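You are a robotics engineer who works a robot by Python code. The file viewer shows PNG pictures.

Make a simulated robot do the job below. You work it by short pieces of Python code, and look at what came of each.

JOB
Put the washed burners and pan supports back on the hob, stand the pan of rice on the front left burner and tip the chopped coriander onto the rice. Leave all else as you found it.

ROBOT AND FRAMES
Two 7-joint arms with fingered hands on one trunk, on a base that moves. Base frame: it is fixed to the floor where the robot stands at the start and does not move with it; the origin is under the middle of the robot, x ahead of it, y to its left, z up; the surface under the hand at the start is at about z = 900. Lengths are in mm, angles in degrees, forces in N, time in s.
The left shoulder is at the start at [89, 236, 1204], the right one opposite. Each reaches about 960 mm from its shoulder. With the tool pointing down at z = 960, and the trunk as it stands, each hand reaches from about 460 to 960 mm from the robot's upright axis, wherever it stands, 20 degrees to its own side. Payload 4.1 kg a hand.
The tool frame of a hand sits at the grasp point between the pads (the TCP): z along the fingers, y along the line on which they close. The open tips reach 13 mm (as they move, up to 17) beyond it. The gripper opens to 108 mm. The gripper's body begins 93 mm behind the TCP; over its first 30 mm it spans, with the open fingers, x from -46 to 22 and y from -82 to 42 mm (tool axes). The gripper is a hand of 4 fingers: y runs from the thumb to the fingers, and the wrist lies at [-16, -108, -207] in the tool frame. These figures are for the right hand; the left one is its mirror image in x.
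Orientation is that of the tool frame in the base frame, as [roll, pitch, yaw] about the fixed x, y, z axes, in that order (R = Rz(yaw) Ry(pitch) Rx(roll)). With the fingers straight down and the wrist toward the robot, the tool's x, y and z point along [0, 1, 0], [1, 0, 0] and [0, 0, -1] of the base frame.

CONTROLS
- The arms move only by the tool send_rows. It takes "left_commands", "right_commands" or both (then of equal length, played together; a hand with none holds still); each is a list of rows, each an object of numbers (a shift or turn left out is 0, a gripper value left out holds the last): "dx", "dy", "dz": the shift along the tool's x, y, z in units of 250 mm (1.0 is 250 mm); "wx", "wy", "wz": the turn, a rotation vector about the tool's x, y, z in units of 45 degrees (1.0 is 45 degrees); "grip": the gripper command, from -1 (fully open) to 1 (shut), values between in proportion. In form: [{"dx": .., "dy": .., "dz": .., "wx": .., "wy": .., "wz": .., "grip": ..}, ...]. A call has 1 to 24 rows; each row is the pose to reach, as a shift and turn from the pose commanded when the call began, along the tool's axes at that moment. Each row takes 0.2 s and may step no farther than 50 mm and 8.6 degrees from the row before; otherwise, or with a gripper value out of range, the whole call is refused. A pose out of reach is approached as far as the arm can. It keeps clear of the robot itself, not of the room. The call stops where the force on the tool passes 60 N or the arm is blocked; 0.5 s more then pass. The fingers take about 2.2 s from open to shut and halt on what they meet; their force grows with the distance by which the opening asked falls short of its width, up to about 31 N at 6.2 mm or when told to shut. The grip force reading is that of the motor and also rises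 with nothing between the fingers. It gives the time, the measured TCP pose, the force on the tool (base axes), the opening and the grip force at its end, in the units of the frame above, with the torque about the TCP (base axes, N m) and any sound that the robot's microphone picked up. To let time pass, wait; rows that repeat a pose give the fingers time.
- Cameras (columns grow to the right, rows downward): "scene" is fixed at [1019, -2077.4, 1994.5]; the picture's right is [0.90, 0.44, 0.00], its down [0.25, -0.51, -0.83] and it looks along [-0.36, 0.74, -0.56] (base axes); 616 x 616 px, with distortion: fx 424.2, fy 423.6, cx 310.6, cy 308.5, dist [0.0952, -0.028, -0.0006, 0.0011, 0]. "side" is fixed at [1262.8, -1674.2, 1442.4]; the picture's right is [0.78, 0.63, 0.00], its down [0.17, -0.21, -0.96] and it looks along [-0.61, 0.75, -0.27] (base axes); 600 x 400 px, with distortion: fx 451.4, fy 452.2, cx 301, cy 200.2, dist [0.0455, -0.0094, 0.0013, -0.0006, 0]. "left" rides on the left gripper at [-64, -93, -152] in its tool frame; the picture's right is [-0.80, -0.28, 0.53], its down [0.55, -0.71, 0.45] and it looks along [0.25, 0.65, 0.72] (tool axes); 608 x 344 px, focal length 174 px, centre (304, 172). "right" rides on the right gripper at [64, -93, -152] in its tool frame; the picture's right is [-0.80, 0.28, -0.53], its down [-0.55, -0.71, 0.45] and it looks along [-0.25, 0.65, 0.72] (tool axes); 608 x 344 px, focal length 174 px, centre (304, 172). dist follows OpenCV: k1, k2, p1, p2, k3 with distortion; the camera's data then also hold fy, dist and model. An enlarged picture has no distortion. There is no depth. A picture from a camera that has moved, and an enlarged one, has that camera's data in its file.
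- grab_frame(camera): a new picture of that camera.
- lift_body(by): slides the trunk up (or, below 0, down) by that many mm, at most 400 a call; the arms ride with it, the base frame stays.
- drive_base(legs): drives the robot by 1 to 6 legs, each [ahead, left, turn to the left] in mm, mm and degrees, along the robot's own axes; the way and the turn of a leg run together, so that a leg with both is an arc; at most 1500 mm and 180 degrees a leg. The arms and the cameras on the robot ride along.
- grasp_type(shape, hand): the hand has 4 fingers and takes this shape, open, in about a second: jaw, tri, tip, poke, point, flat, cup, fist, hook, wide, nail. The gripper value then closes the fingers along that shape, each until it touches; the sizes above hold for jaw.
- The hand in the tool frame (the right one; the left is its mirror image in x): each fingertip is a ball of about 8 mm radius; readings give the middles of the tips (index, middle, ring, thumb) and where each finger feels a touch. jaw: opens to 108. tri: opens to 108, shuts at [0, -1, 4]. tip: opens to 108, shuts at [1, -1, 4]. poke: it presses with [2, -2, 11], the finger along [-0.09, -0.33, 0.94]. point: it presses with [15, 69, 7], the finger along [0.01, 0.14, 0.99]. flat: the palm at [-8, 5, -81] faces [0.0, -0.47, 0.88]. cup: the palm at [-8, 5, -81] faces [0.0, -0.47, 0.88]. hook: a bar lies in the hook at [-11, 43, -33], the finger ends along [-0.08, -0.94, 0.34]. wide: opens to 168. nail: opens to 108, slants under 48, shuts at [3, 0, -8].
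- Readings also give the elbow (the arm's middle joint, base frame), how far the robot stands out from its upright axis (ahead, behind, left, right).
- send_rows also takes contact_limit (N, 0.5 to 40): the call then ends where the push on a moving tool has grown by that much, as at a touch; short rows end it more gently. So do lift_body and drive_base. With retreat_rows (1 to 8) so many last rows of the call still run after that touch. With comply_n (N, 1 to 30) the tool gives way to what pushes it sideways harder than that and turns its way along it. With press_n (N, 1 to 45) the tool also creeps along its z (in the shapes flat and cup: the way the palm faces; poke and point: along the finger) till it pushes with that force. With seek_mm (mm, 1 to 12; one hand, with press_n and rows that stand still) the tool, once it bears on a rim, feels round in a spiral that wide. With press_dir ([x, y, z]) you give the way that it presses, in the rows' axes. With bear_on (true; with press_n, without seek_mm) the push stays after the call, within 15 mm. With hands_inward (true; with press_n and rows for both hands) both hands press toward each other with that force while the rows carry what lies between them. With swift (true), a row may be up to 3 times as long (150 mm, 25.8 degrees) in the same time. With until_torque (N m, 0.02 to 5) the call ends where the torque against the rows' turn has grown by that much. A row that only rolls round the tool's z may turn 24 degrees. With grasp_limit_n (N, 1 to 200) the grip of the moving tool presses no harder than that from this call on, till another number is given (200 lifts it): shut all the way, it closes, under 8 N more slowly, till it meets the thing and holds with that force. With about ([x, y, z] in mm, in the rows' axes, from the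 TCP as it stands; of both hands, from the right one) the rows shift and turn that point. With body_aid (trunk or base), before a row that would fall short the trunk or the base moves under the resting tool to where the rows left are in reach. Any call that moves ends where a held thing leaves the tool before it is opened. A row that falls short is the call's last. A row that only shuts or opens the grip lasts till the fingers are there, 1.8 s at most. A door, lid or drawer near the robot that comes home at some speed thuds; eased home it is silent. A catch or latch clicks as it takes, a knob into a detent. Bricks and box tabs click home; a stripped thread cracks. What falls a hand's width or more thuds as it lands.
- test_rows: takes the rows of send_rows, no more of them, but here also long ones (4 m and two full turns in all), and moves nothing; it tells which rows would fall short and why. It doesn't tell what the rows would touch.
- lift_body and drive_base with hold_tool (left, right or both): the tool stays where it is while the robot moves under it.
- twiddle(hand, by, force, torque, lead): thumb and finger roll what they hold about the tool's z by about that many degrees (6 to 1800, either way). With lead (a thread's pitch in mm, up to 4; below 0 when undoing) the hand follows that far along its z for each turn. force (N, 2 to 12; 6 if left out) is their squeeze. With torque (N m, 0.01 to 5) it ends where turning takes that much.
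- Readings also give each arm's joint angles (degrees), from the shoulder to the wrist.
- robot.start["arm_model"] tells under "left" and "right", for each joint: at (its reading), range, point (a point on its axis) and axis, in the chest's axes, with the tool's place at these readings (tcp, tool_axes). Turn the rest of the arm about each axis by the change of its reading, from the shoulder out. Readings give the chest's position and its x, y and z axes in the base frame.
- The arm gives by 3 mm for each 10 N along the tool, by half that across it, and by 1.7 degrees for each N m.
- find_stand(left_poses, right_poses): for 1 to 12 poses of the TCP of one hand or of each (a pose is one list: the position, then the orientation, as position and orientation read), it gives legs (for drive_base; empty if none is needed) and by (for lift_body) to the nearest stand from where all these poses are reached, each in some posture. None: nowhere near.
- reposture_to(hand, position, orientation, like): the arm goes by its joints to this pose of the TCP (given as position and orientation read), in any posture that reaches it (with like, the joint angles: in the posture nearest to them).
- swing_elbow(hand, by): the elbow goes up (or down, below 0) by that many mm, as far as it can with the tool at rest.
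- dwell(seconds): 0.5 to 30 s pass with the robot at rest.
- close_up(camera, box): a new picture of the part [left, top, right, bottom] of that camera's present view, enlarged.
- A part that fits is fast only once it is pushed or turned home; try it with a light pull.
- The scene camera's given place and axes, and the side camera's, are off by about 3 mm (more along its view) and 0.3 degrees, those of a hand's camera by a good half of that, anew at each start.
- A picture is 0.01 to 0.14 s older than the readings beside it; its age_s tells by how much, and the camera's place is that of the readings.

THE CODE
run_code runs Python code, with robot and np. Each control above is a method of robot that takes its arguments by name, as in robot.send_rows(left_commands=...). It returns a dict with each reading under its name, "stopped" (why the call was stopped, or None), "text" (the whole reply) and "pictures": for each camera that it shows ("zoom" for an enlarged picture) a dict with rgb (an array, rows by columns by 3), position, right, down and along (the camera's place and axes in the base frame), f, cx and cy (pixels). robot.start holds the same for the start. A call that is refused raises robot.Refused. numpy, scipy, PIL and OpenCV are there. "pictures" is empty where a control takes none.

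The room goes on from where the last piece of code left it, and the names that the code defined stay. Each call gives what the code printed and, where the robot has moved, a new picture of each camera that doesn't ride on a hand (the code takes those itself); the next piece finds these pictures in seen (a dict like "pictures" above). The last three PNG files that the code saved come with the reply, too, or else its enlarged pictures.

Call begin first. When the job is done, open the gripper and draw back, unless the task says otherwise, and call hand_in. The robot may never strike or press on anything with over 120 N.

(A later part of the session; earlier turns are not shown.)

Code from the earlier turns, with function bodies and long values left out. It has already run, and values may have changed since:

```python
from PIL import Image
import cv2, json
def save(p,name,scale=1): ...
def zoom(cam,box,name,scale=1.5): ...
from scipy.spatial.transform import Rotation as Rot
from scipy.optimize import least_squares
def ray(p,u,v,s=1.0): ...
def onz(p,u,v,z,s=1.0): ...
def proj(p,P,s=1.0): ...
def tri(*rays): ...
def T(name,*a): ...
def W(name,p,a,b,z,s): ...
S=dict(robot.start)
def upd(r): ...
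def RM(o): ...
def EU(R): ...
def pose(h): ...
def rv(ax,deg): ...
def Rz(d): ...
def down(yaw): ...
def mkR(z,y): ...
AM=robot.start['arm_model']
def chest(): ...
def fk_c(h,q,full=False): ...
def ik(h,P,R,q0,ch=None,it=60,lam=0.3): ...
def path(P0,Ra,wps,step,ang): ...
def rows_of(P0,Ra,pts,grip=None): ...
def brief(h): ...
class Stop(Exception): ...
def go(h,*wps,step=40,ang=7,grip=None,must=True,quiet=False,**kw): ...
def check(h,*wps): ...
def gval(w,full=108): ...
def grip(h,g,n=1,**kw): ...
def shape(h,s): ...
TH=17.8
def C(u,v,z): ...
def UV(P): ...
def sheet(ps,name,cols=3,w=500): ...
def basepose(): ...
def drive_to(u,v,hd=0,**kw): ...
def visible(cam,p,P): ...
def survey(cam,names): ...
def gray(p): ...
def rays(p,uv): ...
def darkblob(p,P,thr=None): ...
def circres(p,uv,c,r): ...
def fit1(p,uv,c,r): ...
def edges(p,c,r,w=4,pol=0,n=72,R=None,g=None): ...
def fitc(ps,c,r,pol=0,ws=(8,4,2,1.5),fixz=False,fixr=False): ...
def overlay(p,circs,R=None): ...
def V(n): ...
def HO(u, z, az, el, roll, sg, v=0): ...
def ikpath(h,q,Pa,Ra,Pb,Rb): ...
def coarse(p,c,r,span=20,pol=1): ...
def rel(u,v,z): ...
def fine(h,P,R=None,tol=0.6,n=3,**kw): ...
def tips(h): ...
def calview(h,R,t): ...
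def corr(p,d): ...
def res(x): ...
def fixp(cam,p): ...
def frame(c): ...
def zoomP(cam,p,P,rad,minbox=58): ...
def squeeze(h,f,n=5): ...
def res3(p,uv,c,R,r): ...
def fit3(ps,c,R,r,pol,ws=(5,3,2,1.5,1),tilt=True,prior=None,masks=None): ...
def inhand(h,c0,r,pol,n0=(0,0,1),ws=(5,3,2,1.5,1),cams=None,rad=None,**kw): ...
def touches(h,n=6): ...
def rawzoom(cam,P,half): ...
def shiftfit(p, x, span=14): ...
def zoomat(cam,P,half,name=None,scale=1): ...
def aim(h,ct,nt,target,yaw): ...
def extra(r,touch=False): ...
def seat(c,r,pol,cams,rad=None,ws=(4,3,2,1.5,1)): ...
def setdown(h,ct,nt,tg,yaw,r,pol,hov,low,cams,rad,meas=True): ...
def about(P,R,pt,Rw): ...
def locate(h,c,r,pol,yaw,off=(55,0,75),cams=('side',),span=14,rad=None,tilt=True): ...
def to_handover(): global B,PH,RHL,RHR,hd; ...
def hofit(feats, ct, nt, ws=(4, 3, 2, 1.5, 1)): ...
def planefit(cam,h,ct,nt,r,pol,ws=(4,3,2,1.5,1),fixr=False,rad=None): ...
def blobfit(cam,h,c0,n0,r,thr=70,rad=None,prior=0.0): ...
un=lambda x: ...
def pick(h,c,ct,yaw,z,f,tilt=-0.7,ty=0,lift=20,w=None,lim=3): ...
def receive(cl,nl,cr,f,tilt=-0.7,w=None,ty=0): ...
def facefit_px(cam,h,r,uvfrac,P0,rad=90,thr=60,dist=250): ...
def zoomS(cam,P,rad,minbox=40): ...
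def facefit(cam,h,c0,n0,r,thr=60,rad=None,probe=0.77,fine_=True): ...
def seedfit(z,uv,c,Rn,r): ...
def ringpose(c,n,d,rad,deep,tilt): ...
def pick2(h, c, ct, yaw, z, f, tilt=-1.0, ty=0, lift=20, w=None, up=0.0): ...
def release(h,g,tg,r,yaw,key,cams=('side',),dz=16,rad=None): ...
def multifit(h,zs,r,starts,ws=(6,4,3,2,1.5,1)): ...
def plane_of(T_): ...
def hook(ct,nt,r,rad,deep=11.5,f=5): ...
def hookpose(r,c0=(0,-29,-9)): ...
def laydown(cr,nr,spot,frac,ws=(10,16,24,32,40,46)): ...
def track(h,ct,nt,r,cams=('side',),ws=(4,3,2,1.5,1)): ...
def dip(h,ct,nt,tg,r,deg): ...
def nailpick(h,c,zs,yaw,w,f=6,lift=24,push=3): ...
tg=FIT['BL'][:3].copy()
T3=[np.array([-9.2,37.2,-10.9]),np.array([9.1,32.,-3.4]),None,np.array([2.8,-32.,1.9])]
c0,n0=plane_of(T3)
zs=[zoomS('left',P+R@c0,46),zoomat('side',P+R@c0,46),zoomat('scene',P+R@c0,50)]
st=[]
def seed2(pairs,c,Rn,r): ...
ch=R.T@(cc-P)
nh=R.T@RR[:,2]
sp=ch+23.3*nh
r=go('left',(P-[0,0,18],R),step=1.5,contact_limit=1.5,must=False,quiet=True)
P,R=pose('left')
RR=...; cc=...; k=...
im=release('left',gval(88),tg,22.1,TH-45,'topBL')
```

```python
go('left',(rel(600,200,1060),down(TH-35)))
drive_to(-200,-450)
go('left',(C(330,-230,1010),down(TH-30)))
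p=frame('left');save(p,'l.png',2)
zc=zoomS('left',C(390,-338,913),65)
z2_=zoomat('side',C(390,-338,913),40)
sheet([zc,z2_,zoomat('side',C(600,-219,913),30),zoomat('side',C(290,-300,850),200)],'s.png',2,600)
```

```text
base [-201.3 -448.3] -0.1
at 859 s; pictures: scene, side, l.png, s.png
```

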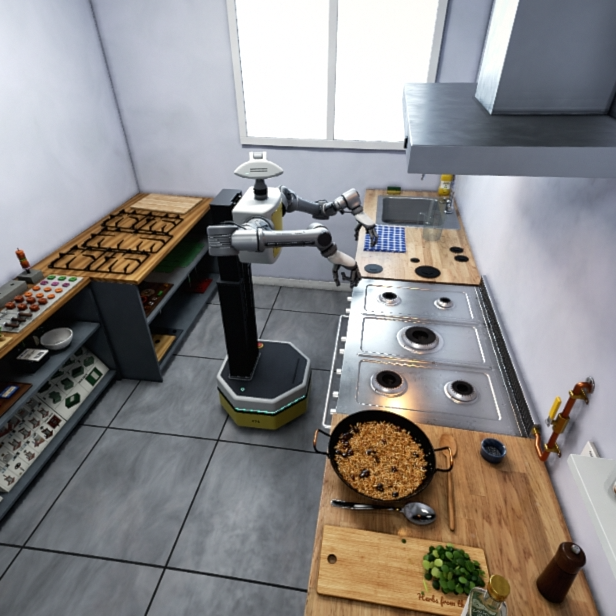

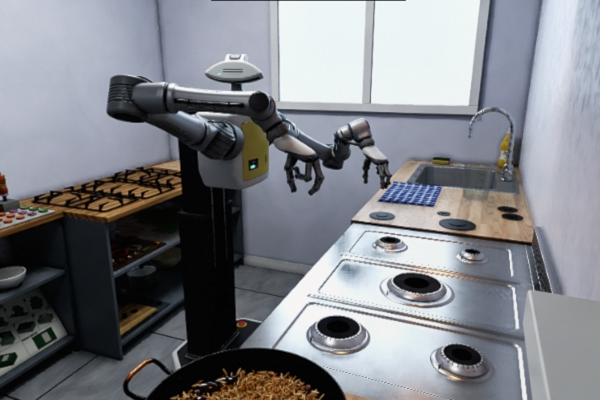

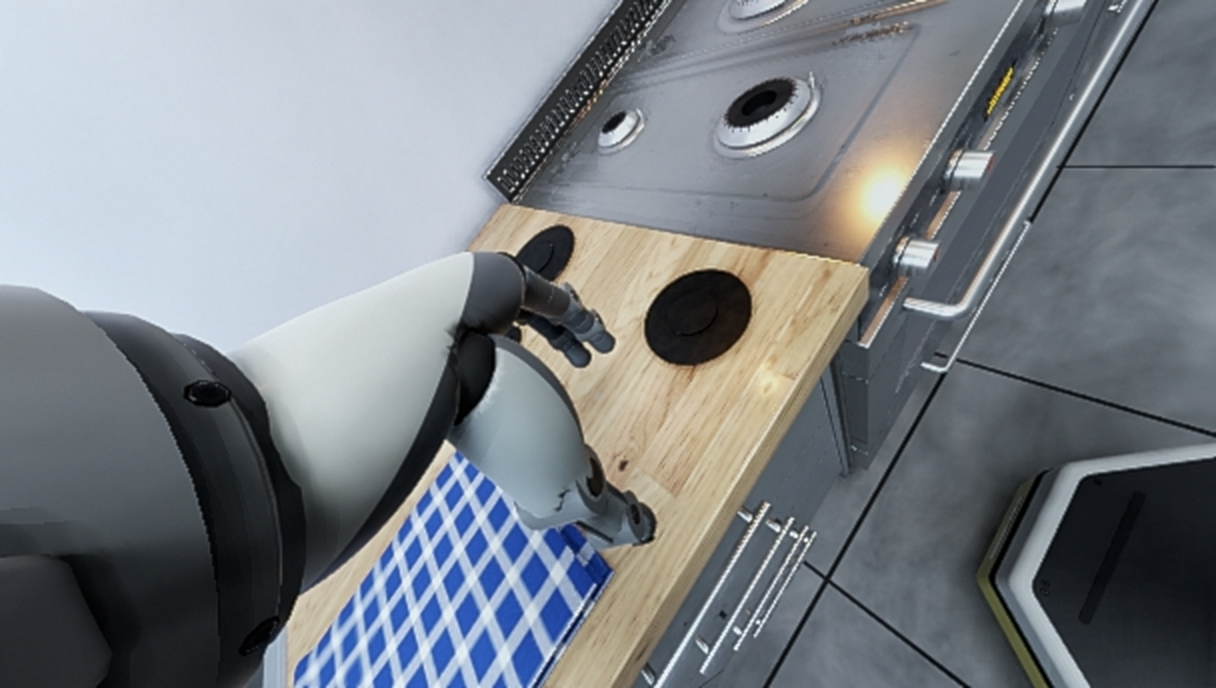

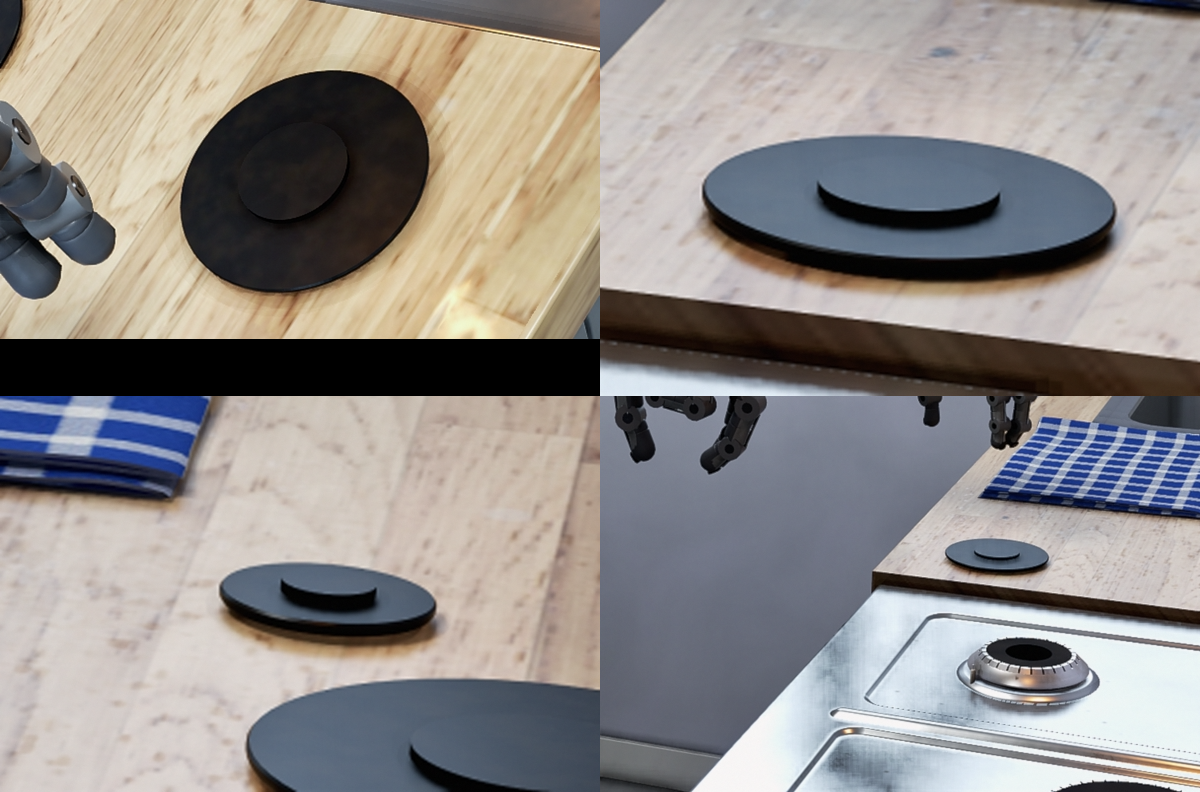

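```python
ZC=909.7
def rect(p,u0,u1,v0,v1,z,s=2.0,grid=50,marks=()):
    # top view: up is +u, left is +v
    U,Vv=np.meshgrid(np.arange(u1,u0,-1/s),np.arange(v1,v0,-1/s),indexing='ij')
    Pw=np.stack([U.ravel(),Vv.ravel(),np.full(U.size,z)],1)@Rz(TH).T
    uv=proj(p,Pw).reshape(*U.shape,2).astype(np.float32)
    bad=((Pw-p['position'])@p['along']<=1).reshape(U.shape);uv[bad]=-10
    im=cv2.remap(np.asarray(p['rgb']).astype(np.uint8),uv[...,0],uv[...,1],cv2.INTER_CUBIC)
    if grid:
        for u in np.arange(np.ceil(u0/grid)*grid,u1,grid):
            y=int((u1-u)*s);cv2.line(im,(0,y),(10,y),(255,0,0),1);cv2.putText(im,str(int(u)),(12,y+4),0,0.4,(255,0,0),1)
            for v in np.arange(np.ceil(v0/grid)*grid,v1,grid): cv2.drawMarker(im,(int((v1-v)*s),y),(255,0,0),cv2.MARKER_CROSS,5)
        for v in np.arange(np.ceil(v0/grid)*grid,v1,grid): cv2.putText(im,str(int(v)),(int((v1-v)*s)-14,12),0,0.4,(255,0,0),1)
    for m in marks: cv2.drawMarker(im,(int((v1-m[1])*s),int((u1-m[0])*s)),(0,255,0),cv2.MARKER_TILTED_CROSS,9)
    return im
def locate_cap(h,c,r,yaw,z=None,move=True):
    if move:
        R=down(yaw);sg=-1 if h=='left' else 1;go(h,(c-R@np.array([sg*(35+r*0.6),0,80.]),R))
    zz=zoomS(h,c,r+30);uv=darkblob(zz,c,thr=105);x,e=fit1(zz,uv,c,r)
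    x,e=fitc([zz],np.r_[x[:2],c[2]],x[2],1,ws=(2,1.5,1),fixz=True);print('cap',UV(x[:3]),round(2*x[3],1),round(e,2))
    return x[:3],overlay(zz,[x])
cCapL,im=locate_cap('left',C(390,-338,913),49.5,TH-30,move=False)
go('left',(C(400,-200,1010),down(TH-45)))
z=zoomS('left',C(320,-300,910),150)
Image.fromarray(rect(z,250,470,-470,-130,ZC,3)).save('s.png')
```

```text
cap [ 391.3 -339.7  913. ] 98.7 0.17
at 861 s; pictures: scene, side, s.png
```

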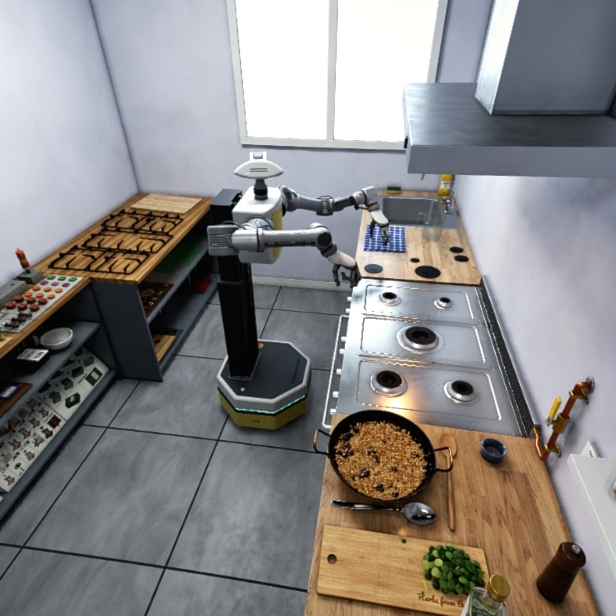

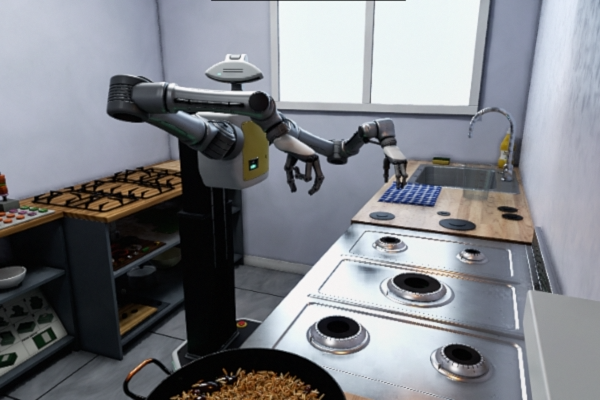

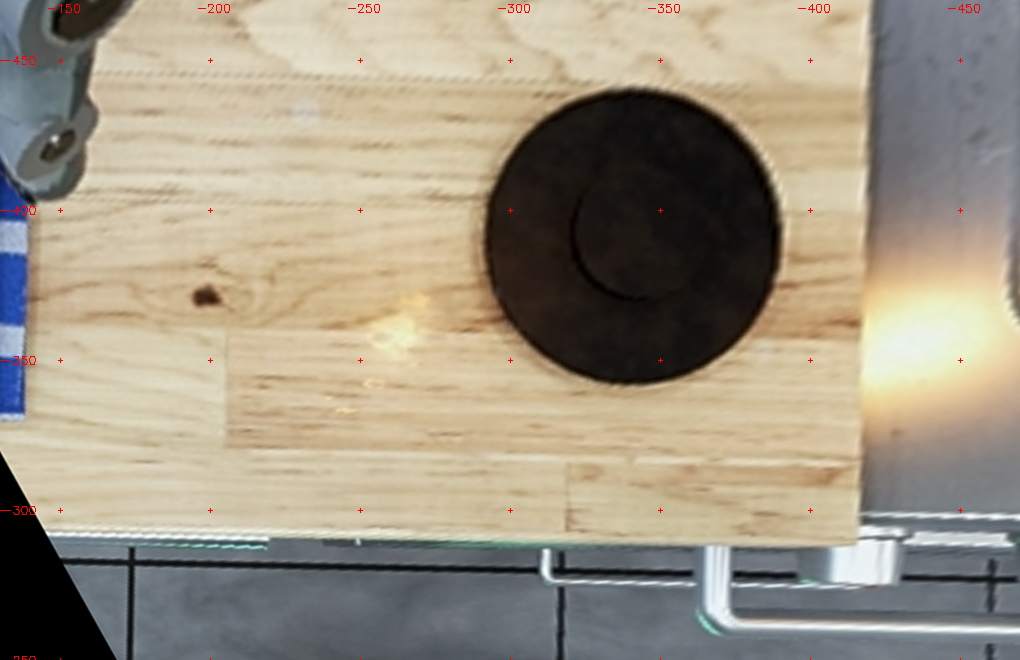

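```python
def uedge(v): return 293+0.018*(v+150)
def Rpitch(ph,yaw=None): 
    a=np.radians(ph);return Rz(TH-1 if yaw is None else yaw)@mkR([np.cos(a),0,-np.sin(a)],[np.sin(a),0,np.cos(a)])
def simchest(ub,vb,hdg,dz): return C(ub,vb,1200+dz)+0,Rz(TH+hdg)
pathF=[(C(270,-300,912),15),(C(290,-300,940),40),(C(330,-300,975),70),(C(380,-300,990),95),(C(430,-300,975),115),(C(460,-300,955),130)]
rng=np.random.default_rng(0);out=[]
for ub,vb,hdg,dz in [(-300,-450,0,0),(-300,-600,0,0),(-250,-700,0,0),(-300,-450,0,-150),(-250,-650,0,-150),(-200,-750,20,0),(-300,-300,0,0),(-200,-300,-40,0),(-200,-200,-60,0),(-250,-300,-20,-150),(-300,-500,0,120)]:
    chs=simchest(ub,vb,hdg,dz);best=None
    for t in range(10):
        q=np.array(AM['left']['at'])+rng.normal(0,[30,25,40,20,70,50,70])*(t>0);qs=[];m=999;ok=True
        for P,ph in pathF[::-1]:
            q,e,mg,pts=ik('left',P,Rpitch(ph),q,chs,it=40)
            if e>3: ok=False;break
            qs.append((q,pts[3]));m=min(m,mg)
        if ok:
            jump=max(np.abs(qs[i][0]-qs[i+1][0]).max() for i in range(len(qs)-1))
            sc=m-max(0,jump-45)
            if best is None or sc>best[0]: best=(sc,m,jump,qs)
    if best: print((ub,vb,hdg,dz),round(best[1]),round(best[2]),'start',best[3][-1][0].round(),UV(best[3][-1][1]).round(),'end',best[3][0][0].round(),UV(best[3][0][1]).round())
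    else: print((ub,vb,hdg,dz),None)
```

```text
(-300, -450, 0, 0) 15 58 start [ 13.  38. -55. 103. -90. -62. 116.] [-131.    1.  895.] end [ 85.  17. -63.  25.  80. -93.  23.] [ 170. -239. 1192.]
(-300, -600, 0, 0) 16 60 start [  5.  55. -45. 103. -93. -58. 137.] [-182.  -59.  967.] end [ 84.  27. -73.  21.  90. -90.   9.] [ 168. -323. 1200.]
(-250, -700, 0, 0) 15 62 start [ -3.  69. -43. 102. -96. -65. 153.] [-177. -110. 1043.] end [ 69.  46. -52.  53.  76. -98.  17.] [ 167. -277. 1163.]
(-300, -450, 0, -150) None
(-250, -650, 0, -150) 5 73 start [ -5.  75. -31. 126. -77. -58. 131.] [-178.  -43.  936.] end [ 94.  51. -82.  55. 104. -97.  22.] [ 170. -244. 1156.]
(-200, -750, 20, 0) None
(-300, -300, 0, 0) None
(-200, -300, -40, 0) None
(-200, -200, -60, 0) None
(-250, -300, -20, -150) None
(-300, -500, 0, 120) None
at 861 s; pictures: none, as the robot has not moved
```

```python
drive_to(-280,-520)
grip('left',-1)
def finger_mid(h):
    t=np.array(S[h+'_fingertips']);return (t[0]+t[1])/2
def pull(h,c,r,goal,zs=None,tilt=8,lift=True,press=1.5):
    # two fingertips behind the disc (radius r) draw it to goal; zs: height they stand on
    zs=ZC if zs is None else zs
    d=(goal-c)[:2];L=np.linalg.norm(d);d=np.r_[d/L,0];yaw=np.degrees(np.arctan2(-d[1],-d[0]))
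    R=down(yaw)@rv([1,0,0],tilt);m=finger_mid(h);off=np.sqrt((r+7.3)**2-9.5**2)
    F=np.r_[c[:2],zs+8.5]-d*(off+5);P=F-R@m
    go(h,(P+[0,0,45],R),step=30);go(h,(P+[0,0,12],R),step=12);fine(h,P+[0,0,12],R,tol=1,n=2)
    r_=go(h,(P-[0,0,6],R),step=2,contact_limit=1.5,must=False,quiet=True);z0=pose(h)[0][2];print('stand',round(z0-P[2],1))
    if z0-P[2]>4.5: extra(r_,1);raise Stop('early')
    P1=np.r_[(P+d*(L+5))[:2],z0];dn=[float(x) for x in R.T@[0,0,-1.]]
    go(h,(P1,R),step=8,press_n=press,press_dir=dn)
    print('fingers',UV(pose(h)[0]+pose(h)[1]@m),'F',S[h+'_contact_force'])
    if lift:
        Q=pose(h)[0];go(h,(Q-d*3+[0,0,3],None),(Q-d*4+[0,0,40],None),step=10)
goal=C(uedge(-325)+30,-325,913)
pull('left',cCapL,49.4,goal)
cCapL,im=locate_cap('left',goal,49.4,TH-30)
sheet([im,zoomat('side',goal,80)],'s.png',2,600)
```

```text
base [-283.3 -523. ] -0.1
stand -0.5
fingers [ 374.4 -336.4  918.7] F [1.3, 0.1, 1.8]
cap [ 322.6 -326.8  913. ] 98.3 0.07
at 879 s; pictures: scene, side, s.png
```

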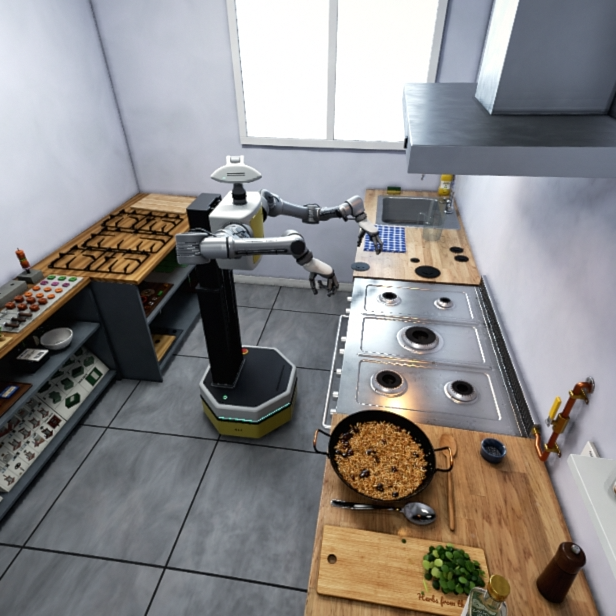

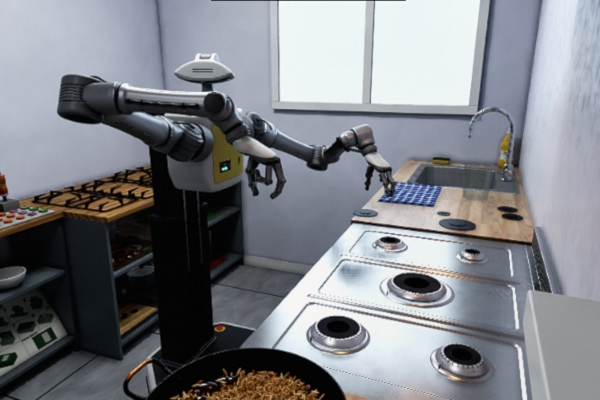

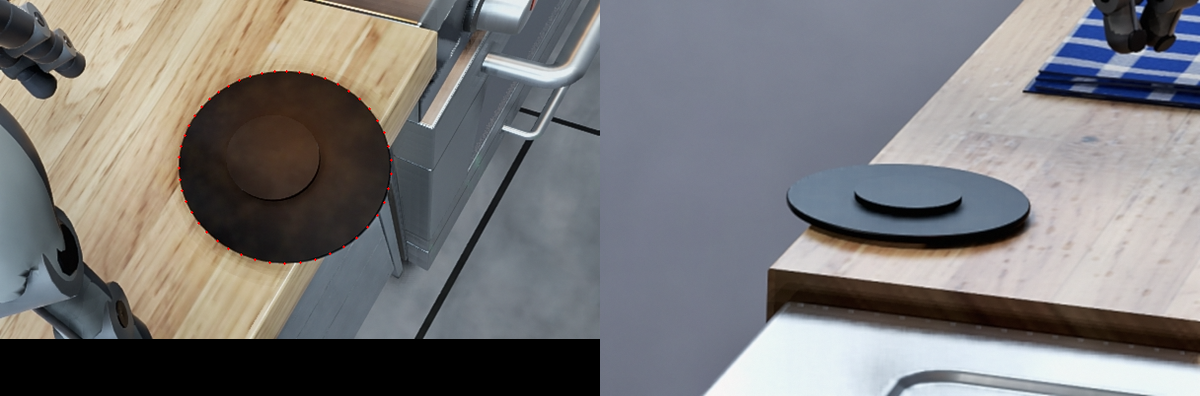

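```python
goal=C(uedge(-327)+17-2.5,-327,913)
pull('left',cCapL,49.4,goal)
cCapL,im=locate_cap('left',goal,49.4,TH-30)
grip('left',gval(30))
def turnpath(c,r,rho,th_list,shift=40,up=1.5):
    ud=Rz(TH-1)@[1,0,0.];E=np.r_[c[:2],ZC+2.5]+ud*r;out=[]
    for th in th_list:
        a=np.radians(th);sh=shift*np.clip((th-18)/45,0,1)
        pin=E+ud*sh+(r+rho)*(-ud*np.cos(a)+np.array([0,0,np.sin(a)]))+[0,0,up]
        R=Rpitch(max(th,15));out.append((pin-R@[0.3,0,3.5],R))
    return out
TP=turnpath(cCapL,49.4,33.5,[1,15,30,50,70,90,110,135])
P0,R0p=TP[0]
go('left',(P0+C(-20,0,110),Rpitch(70)),(P0+C(-80,0,50),Rpitch(30)),(P0+C(-60,0,0),R0p),step=30,ang=6);brief('left');print(UV(S['left_elbow']))
check('left',*TP)
sheet([im,zoomat('side',P0,130)],'s.png',2,600)
```

```text
stand 1.6
fingers [ 359.6 -326.7  919.1] F [1.1, 0.3, 3.3]
cap [ 307.2 -325.6  913. ] 98.1 0.06
  > left hand out of reach, approached as far as the arm can: row 7 (row 7: the arm would meet the robot's body; short by 7.0 mm and 3.0 degrees)
left P [ 334.1 -234.5 1021.6] O [157.4   0.  106.4] F [ 1.1 -0.3  0.2] T [0.01, -0.02, 0.03] w 30.2 gf 0.0 q [  19   -6  -10  144  -16 -104    3]
Traceback (most recent call last):
  File "code87", line 15, in <module>
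    go('left',(P0+C(-20,0,110),Rpitch(70)),(P0+C(-80,0,50),Rpitch(30)),(P0+C(-60,0,0),R0p),step=30,ang=6);brief('left');print(UV(S['left_elbow']))
    ~~^^^^^^^^^^^^^^^^^^^^^^^^^^^^^^^^^^^^^^^^^^^^^^^^^^^^^^^^^^^^^^^^^^^^^^^^^^^^^^^^^^^^^^^^^^^^^^^^^^^
  File "code6", line 82, in go
    if np.linalg.norm(pose(h)[0]-P0)>15 and must: brief(h); raise Stop('short')
                                                            ^^^^^^^^^^^^^^^^^^^
Stop: short
at 894 s; pictures: scene, side, 1203_zoom.png
```

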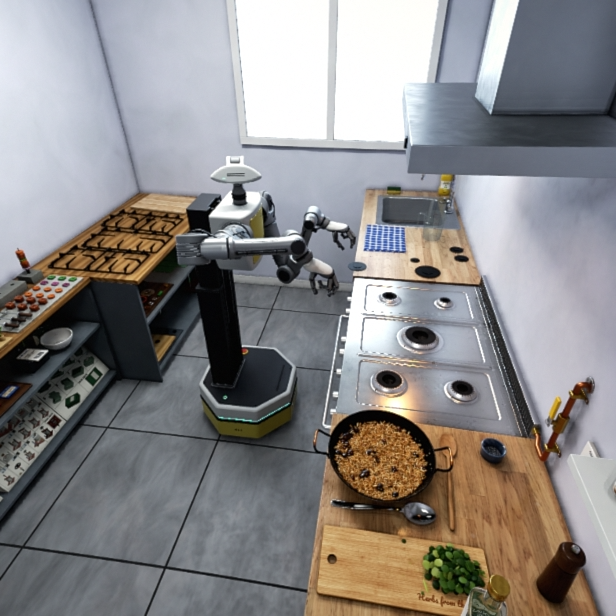

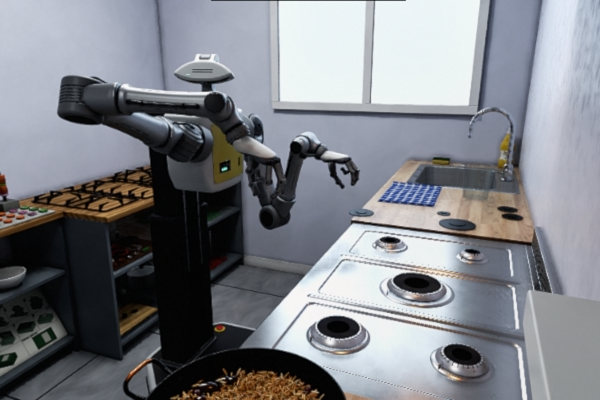

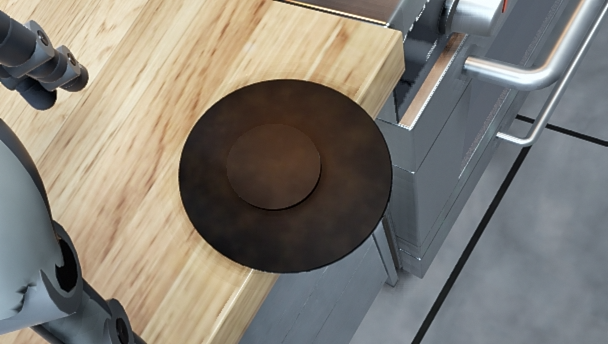

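```python
print(UV(S['left_elbow']))
drive_to(-340,-540)
Pp=P0+C(-90,0,40)
q,e,m,pts=ik('left',Pp,R0p,[13,45,-55,103,-90,-62,120]);print(q,e,m,UV(pts[3]))
r=upd(robot.reposture_to(hand='left',position=[float(x) for x in Pp],orientation=[float(x) for x in EU(R0p)],like=[float(x) for x in q]));extra(r);brief('left');print(UV(S['left_elbow']))
go('left',(P0+C(-55,0,0),R0p),step=20);brief('left')
check('left',*TP)
sheet([zoomS('left',cCapL,80),zoomat('side',P0,130)],'s.png',2,600)
```

```text
[ -60.3 -340.6  860. ]
base [-340.1 -539.2] -0.1
[  3.5  49.1 -50.1 115.6 -90.3 -62.  117.9] 0.03966657148108906 28.440695755501324 [-226.3  -28.7  946. ]
Traceback (most recent call last):
  File "code88", line 6, in <module>
    r=upd(robot.reposture_to(hand='left',position=[float(x) for x in Pp],orientation=[float(x) for x in EU(R0p)],like=[float(x) for x in q]));extra(r);brief('left');print(UV(S['left_elbow']))
          ~~~~~~~~~~~~~~~~~~^^^^^^^^^^^^^^^^^^^^^^^^^^^^^^^^^^^^^^^^^^^^^^^^^^^^^^^^^^^^^^^^^^^^^^^^^^^^^^^^^^^^^^^^^^^^^^^^^^^^^^^^^^^^^^^^
Refused: it found no way there; nothing moved
at 896 s; pictures: scene, side
```

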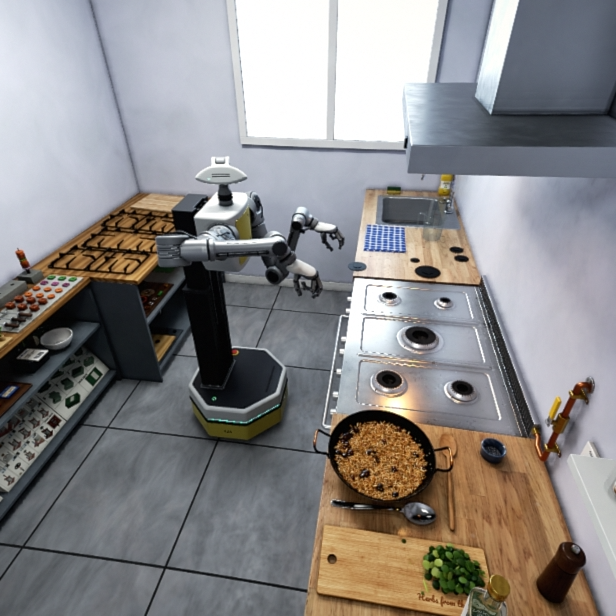

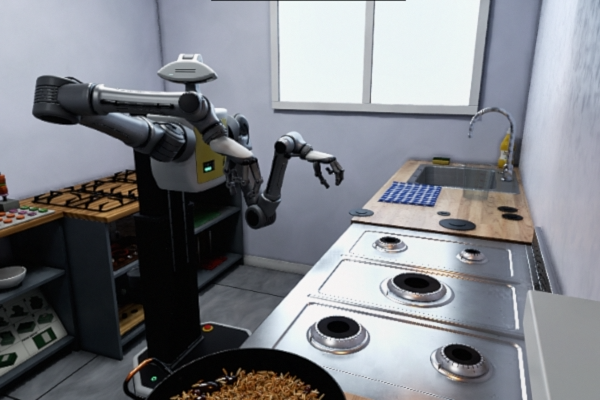

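```python
def elbow_to(h,z,tol=25):
    d=z-S[h+'_elbow'][2]
    if abs(d)>tol:
        try: r=upd(robot.swing_elbow(hand=h,by=float(d)));extra(r)
        except robot.Refused as e: print('swing refused',e)
def st(h='left'): print(np.round(S[h+'_joint angles']).astype(int),'elbow',UV(S[h+'_elbow']).round(),'tcp',UV(pose(h)[0]).round(),'trunk',S['chest position'][2])
go('left',(C(300,-325,1040),Rpitch(75)));st()
elbow_to('left',1100);st()
for P,ph,ez in [(C(260,-325,1010),55,1050),(C(220,-325,970),35,1000),(P0+C(-55,0,0),15,950)]:
    go('left',(P,Rpitch(ph)),step=25,ang=6);st();elbow_to('left',ez,40);st()
check('left',*TP)
```

```text
[  34   11   -8  126    3 -106   20] elbow [ -18. -254.  919.] tcp [ 299. -323. 1042.] trunk 1214.5
[ 45  56 -43 131  27 -87  68] elbow [ -14.  -30. 1086.] tcp [ 300. -323. 1041.] trunk 1211.6
[ 28  54 -49 136 -12 -77  75] elbow [ -90.  -16. 1018.] tcp [ 260. -327. 1010.] trunk 1213.8
[ 28  54 -49 136 -12 -77  75] elbow [ -90.  -16. 1018.] tcp [ 260. -327. 1010.] trunk 1213.8
[ 10  51 -50 127 -55 -61  91] elbow [-185.  -20.  961.] tcp [ 220. -326.  969.] trunk 1213.3
[ 10  51 -50 127 -55 -61  91] elbow [-185.  -20.  961.] tcp [ 220. -326.  969.] trunk 1213.3
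[  6  46 -51 106 -93 -61 124] elbow [-209.  -42.  937.] tcp [ 215. -326.  917.] trunk 1213.8
[  6  46 -51 106 -93 -61 124] elbow [-209.  -42.  937.] tcp [ 215. -326.  917.] trunk 1213.8
left hand would fall short: row 8 (row 8: the arm is stretched; short by 13.0 mm and 8.0 degrees; no clear posture reaches the last pose from here; it does with the base 100.0 mm ahead and 0.0 to the left; it does with the tool turned by [9.0, -29.0, 0.0] degrees about the base axes; with body_aid the robot looks for a place from which the rows are in reach)
left fingertips at the last pose, as now bent (base frame): [[551.0, -177.0, 957.0], [546.0, -160.0, 956.0], [563.0, -136.0, 1023.0], [518.0, -176.0, 989.0]]
at 902 s; pictures: scene, side
```

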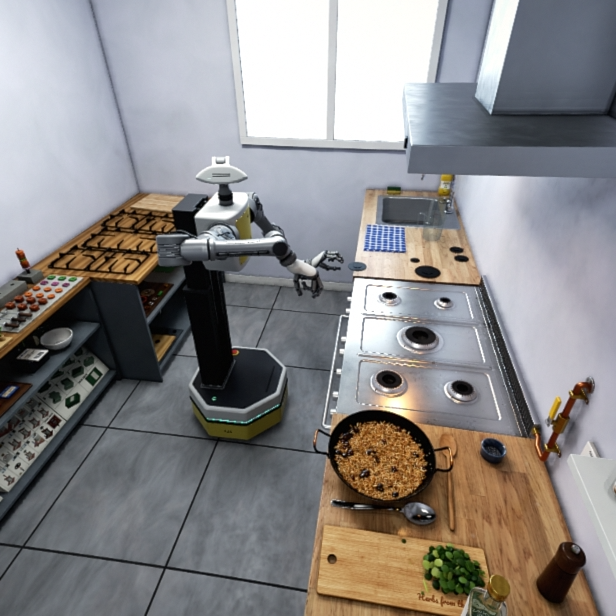

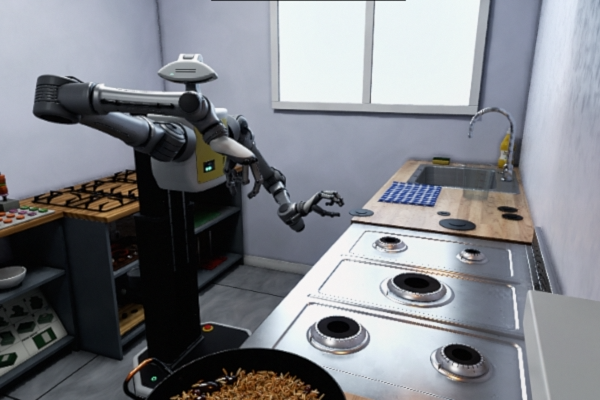

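```python
def edgepinch(P0,R0p,f=8):
    ud=Rz(TH-1)@[1,0,0.]
    go('left',(P0-ud*28,R0p),step=12);fine('left',P0-ud*28,R0p)
    r=go('left',(P0,R0p),step=3,contact_limit=1.5,must=False);extra(r,1)
    if r['stopped']: raise Stop('touch')
    fine('left',P0,R0p,tol=0.8,n=1);print([UV(t) for t in tips('left')])
    a=zoomat('side',P0,45)
    for w in (18,10): grip('left',gval(w),grasp_limit_n=f)
    b=zoomat('side',P0,45)
    squeeze('left',f)
    return [a,b,zoomat('side',P0,45),zoomS('left',P0,60)]
sheet(edgepinch(P0,R0p),'s.png',2,600)
```

```text
[array([ 279.4, -335.2,  936.1]), array([ 280.4, -316.8,  937.4]), array([ 211.3, -297.9,  923.7]), array([ 267.6, -324.4,  893.8])]
squeeze 1 w 2.7 gf 8.2 F [0.4, -0.6, 0.0] tips [[-10.2, 7.4, 4.2], [8.4, 7.9, 4.1], [27.0, -6.2, -68.9], [-0.8, -9.5, 2.9]] touch ['left_touch: [[-9.6, 1.8, 5.5], [9.1, 2.4, 5.0], -, [-0.8, -4.6, 1.7]]']
at 912 s; pictures: scene, side, s.png
```

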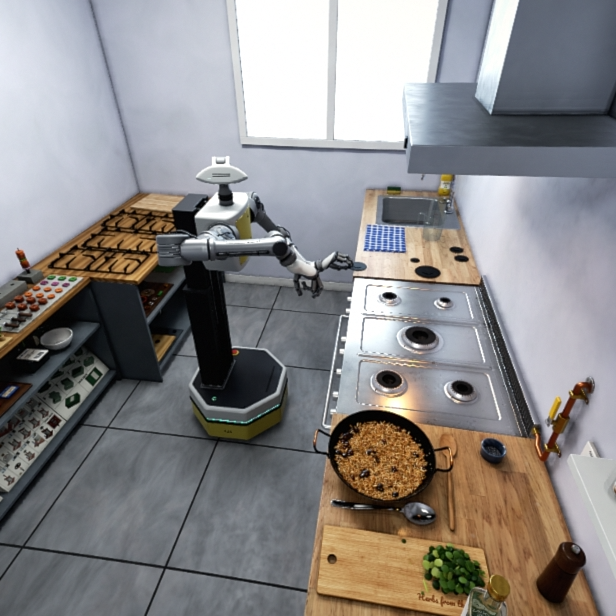

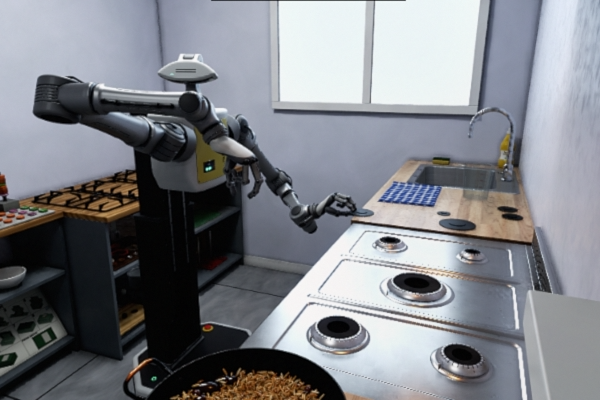

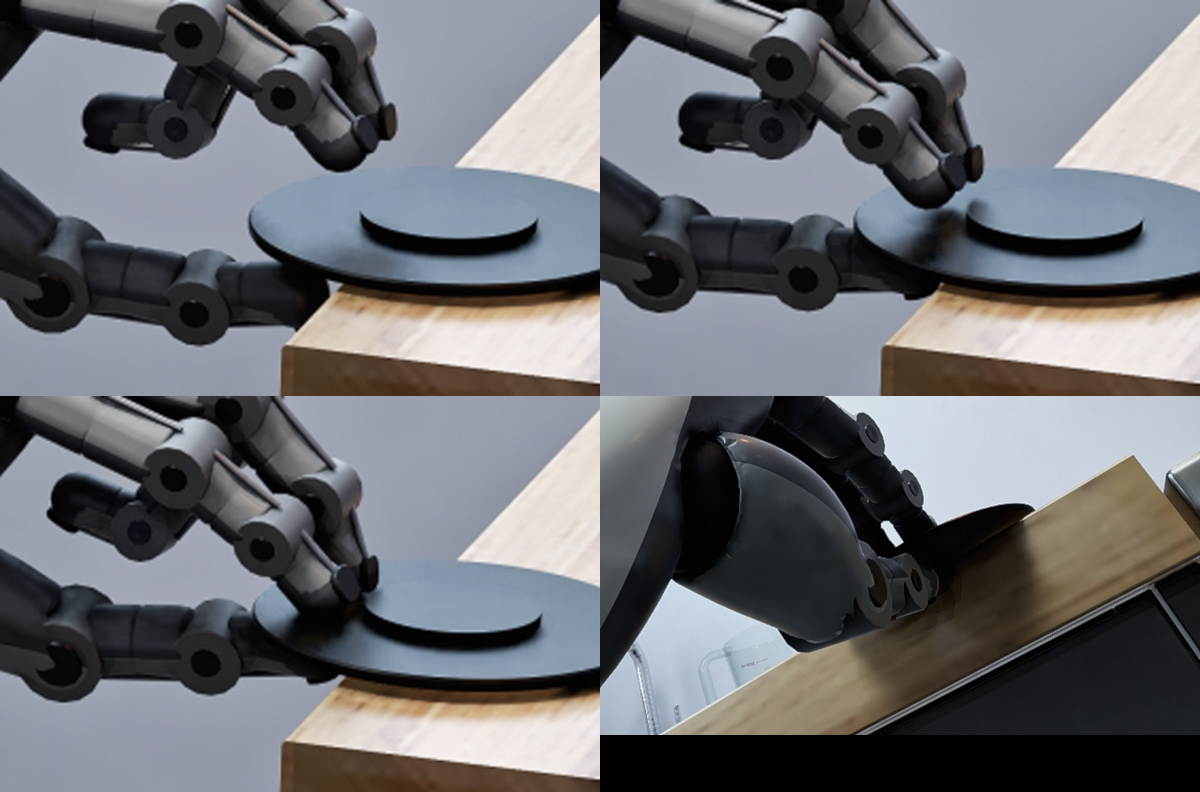

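```python
go('left',*turnpath(cCapL,49.4,33.5,[5,10,15,20,25,30,35,40]),step=5,ang=3);st();touches('left',1);brief('left')
a=zoomat('side',pose('left')[0],70)
sheet([a,zoomS('left',pose('left')[0],70)],'s.png',2,600)
```

```text
[ 21  48 -48 118 -39 -58  86] elbow [-116.  -42.  965.] tcp [ 309. -325.  969.] trunk 1212.7
touch [array([-9.7,  2.4,  3.8]), array([8.6, 1.3, 4. ]), None, array([-1. , -4.5,  3.5])]
left P [ 393.6 -214.9  969.2] O [129.9   0.  107. ] F [ 1.3  0.1 -1.1] T [-0.02, 0.0, 0.02] w 2.6 gf 8.3 q [ 21  48 -48 118 -39 -58  86]
at 917 s; pictures: scene, side, s.png
```

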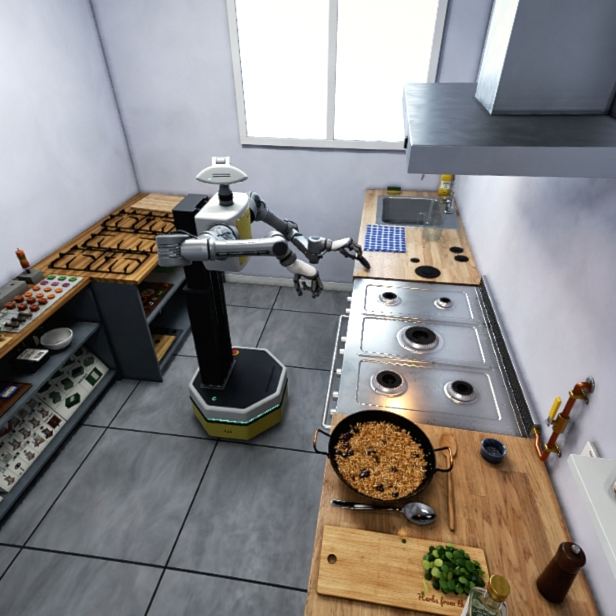

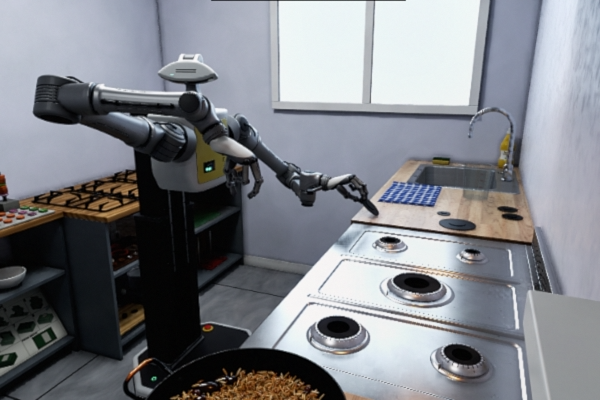

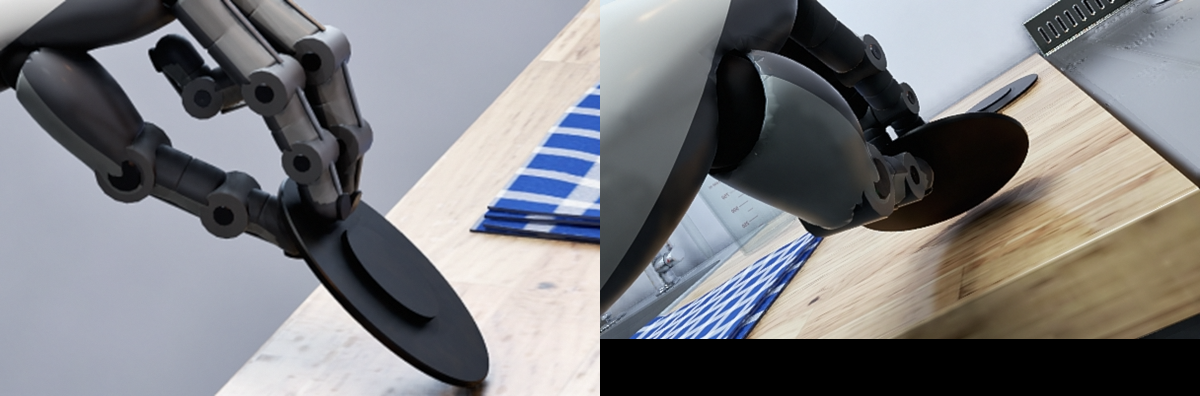

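```python
def overpath(E,L,th_list,maxpitch=128,up=2.5):
    ud=Rz(TH-1)@[1,0,0.];out=[]
    for th in th_list:
        a=np.radians(th);pin=E+L*(-ud*np.cos(a)+np.array([0,0,np.sin(a)]))+[0,0,up];R=Rpitch(min(th,maxpitch));out.append((pin-R@[0.3,0,3.5],R))
    return out
go('left',*turnpath(cCapL,49.4,33.5,[50,60,70,80,90]),step=8,ang=4);st()
go('left',(pose('left')[0]+[0,0,8],None),step=4);touches('left',2);brief('left')
B,hd=basepose();r=upd(robot.drive_base(legs=[[130,0,0]],hold_tool='left'));extra(r);st();touches('left',1)
E=C(405,-305,ZC)
go('left',*overpath(E,83,[90],up=8),step=8)
go('left',*overpath(E,83,[100,110,120,128],up=3),step=8,ang=4);st();brief('left')
a=zoomat('side',pose('left')[0]-[20,0,20],70)
r=go('left',*overpath(E,83,[133,138,143,148],up=2),step=4,ang=4,contact_limit=4,must=False);brief('left');touches('left',1)
sheet([a,zoomat('side',pose('left')[0]-[20,0,10],70)],'s.png',2,600)
```

```text
[ 58  49 -49 103  45 -81  58] elbow [  49.  -80. 1121.] tcp [ 397. -328.  999.] trunk 1212.8
touch [array([-10.3,   1.6,   3.6]), array([10.4,  1.4,  3.9]), None, array([-1. , -4.2,  3.3])]
left P [ 477.9 -191.4 1007.5] O [-179.7    0.3  107. ] F [-1.6  0.2 -2.9] T [0.0, -0.02, -0.02] w 2.1 gf 8.0 q [ 58  50 -49 103  46 -81  58]
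[ 49  58 -46 130  44 -90  70] elbow [ 123.  -27. 1115.] tcp [ 398. -327. 1008.] trunk 1212.1
touch [array([-9. ,  2.6,  4.1]), array([8.9, 1. , 3.5]), None, array([-1.2, -3.5,  4.6])]
[  65   45  -49   86   77 -103   47] elbow [ 210. -112. 1150.] tcp [ 457. -306.  980.] trunk 1213.7
left P [ 528.4 -151.4  980.5] O [-142.    -0.5  106.5] F [ 0.9 -1.3 -1.8] T [0.0, -0.04, 0.02] w 0.5 gf 8.4 q [  65   45  -49   86   77 -103   47]
left P [ 550.5 -148.   957.6] O [-141.9    0.4  107.1] F [-0.9 -0.6 -0.3] T [-0.03, 0.06, -0.03] w 1.5 gf 8.2 q [  66   42  -50   79   75 -100   44]
touch [array([-10.1,   3.5,   3.1]), array([8.8, 3. , 2.7]), None, array([-1.2, -4.7,  4.8])]
at 933 s; pictures: scene, side, s.png
```

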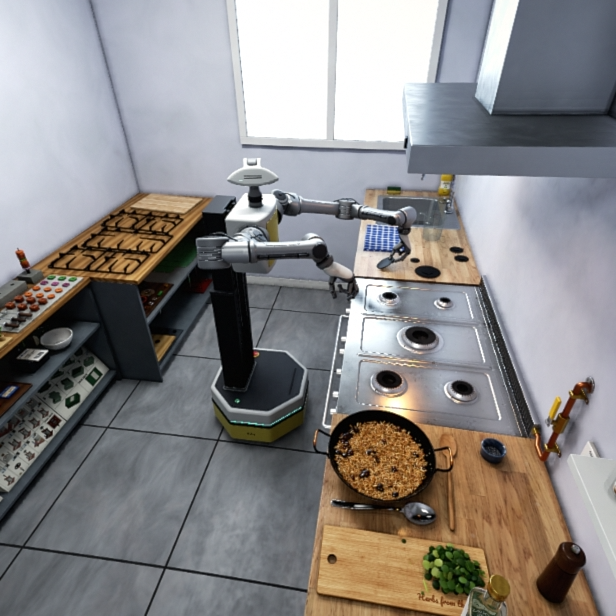

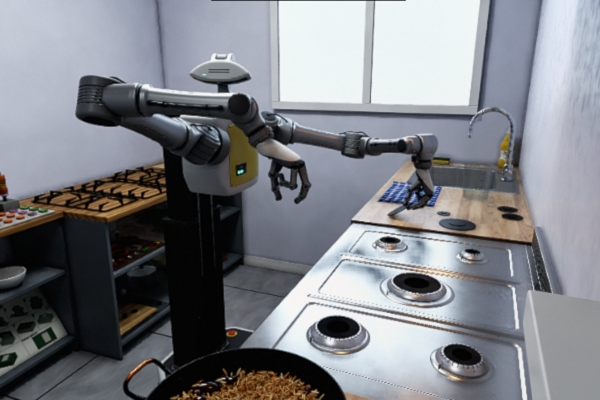

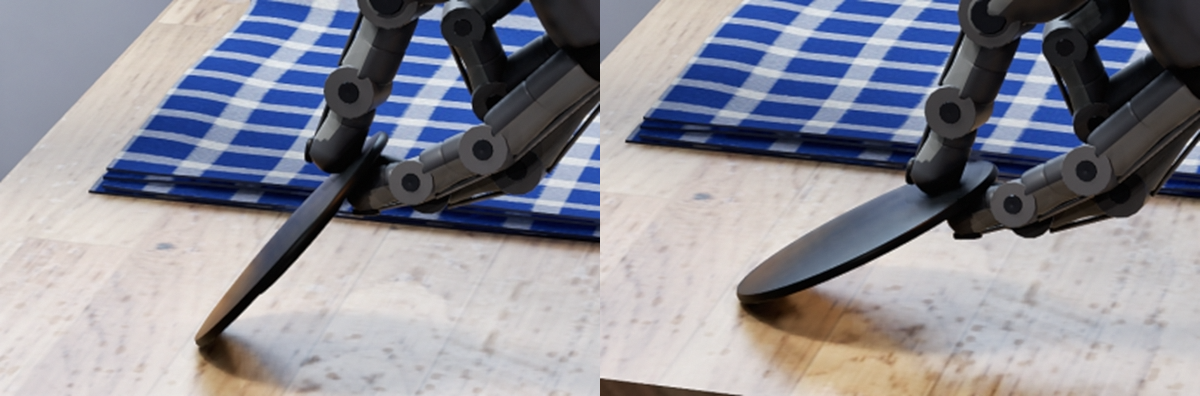

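```python
def letdown(E,L):
    ud=Rz(TH-1)@[1,0,0.]
    grip('left',gval(12))
    P,R=pose('left');zf=min(tips('left')[:2,2])
    tgt=np.r_[(E+ud*(L+6))[:2],P[2]-(zf-(ZC+15))];tgt[:2]+=0
    r=go('left',(tgt,R),step=3,contact_limit=4,must=False)
    a=zoomat('side',E+ud*L*0.7+[0,0,15],70)
    P,R=pose('left');go('left',(P+ud*32,R),step=4)
    b=zoomat('side',E+ud*L*0.7+[0,0,15],70)
    go('left',(P+ud*34+[0,0,50],R),step=12)
    return [a,b]
ims=letdown(E,83)
go('left',(C(480,-250,1020),down(TH-10)));st()
cc,im=locate_cap('left',C(455,-305,917),49.4,TH-30)
sheet(ims+[im,zoomat('side',cc,45)],'s.png',2,600)
```

```text
[ 50  62 -41 112  54 -75  45] elbow [ 114.  -10. 1139.] tcp [ 482. -250. 1018.] trunk 1213.0
cap [ 450.2 -306.5  917. ] 97.3 0.05
at 943 s; pictures: scene, side, s.png
```

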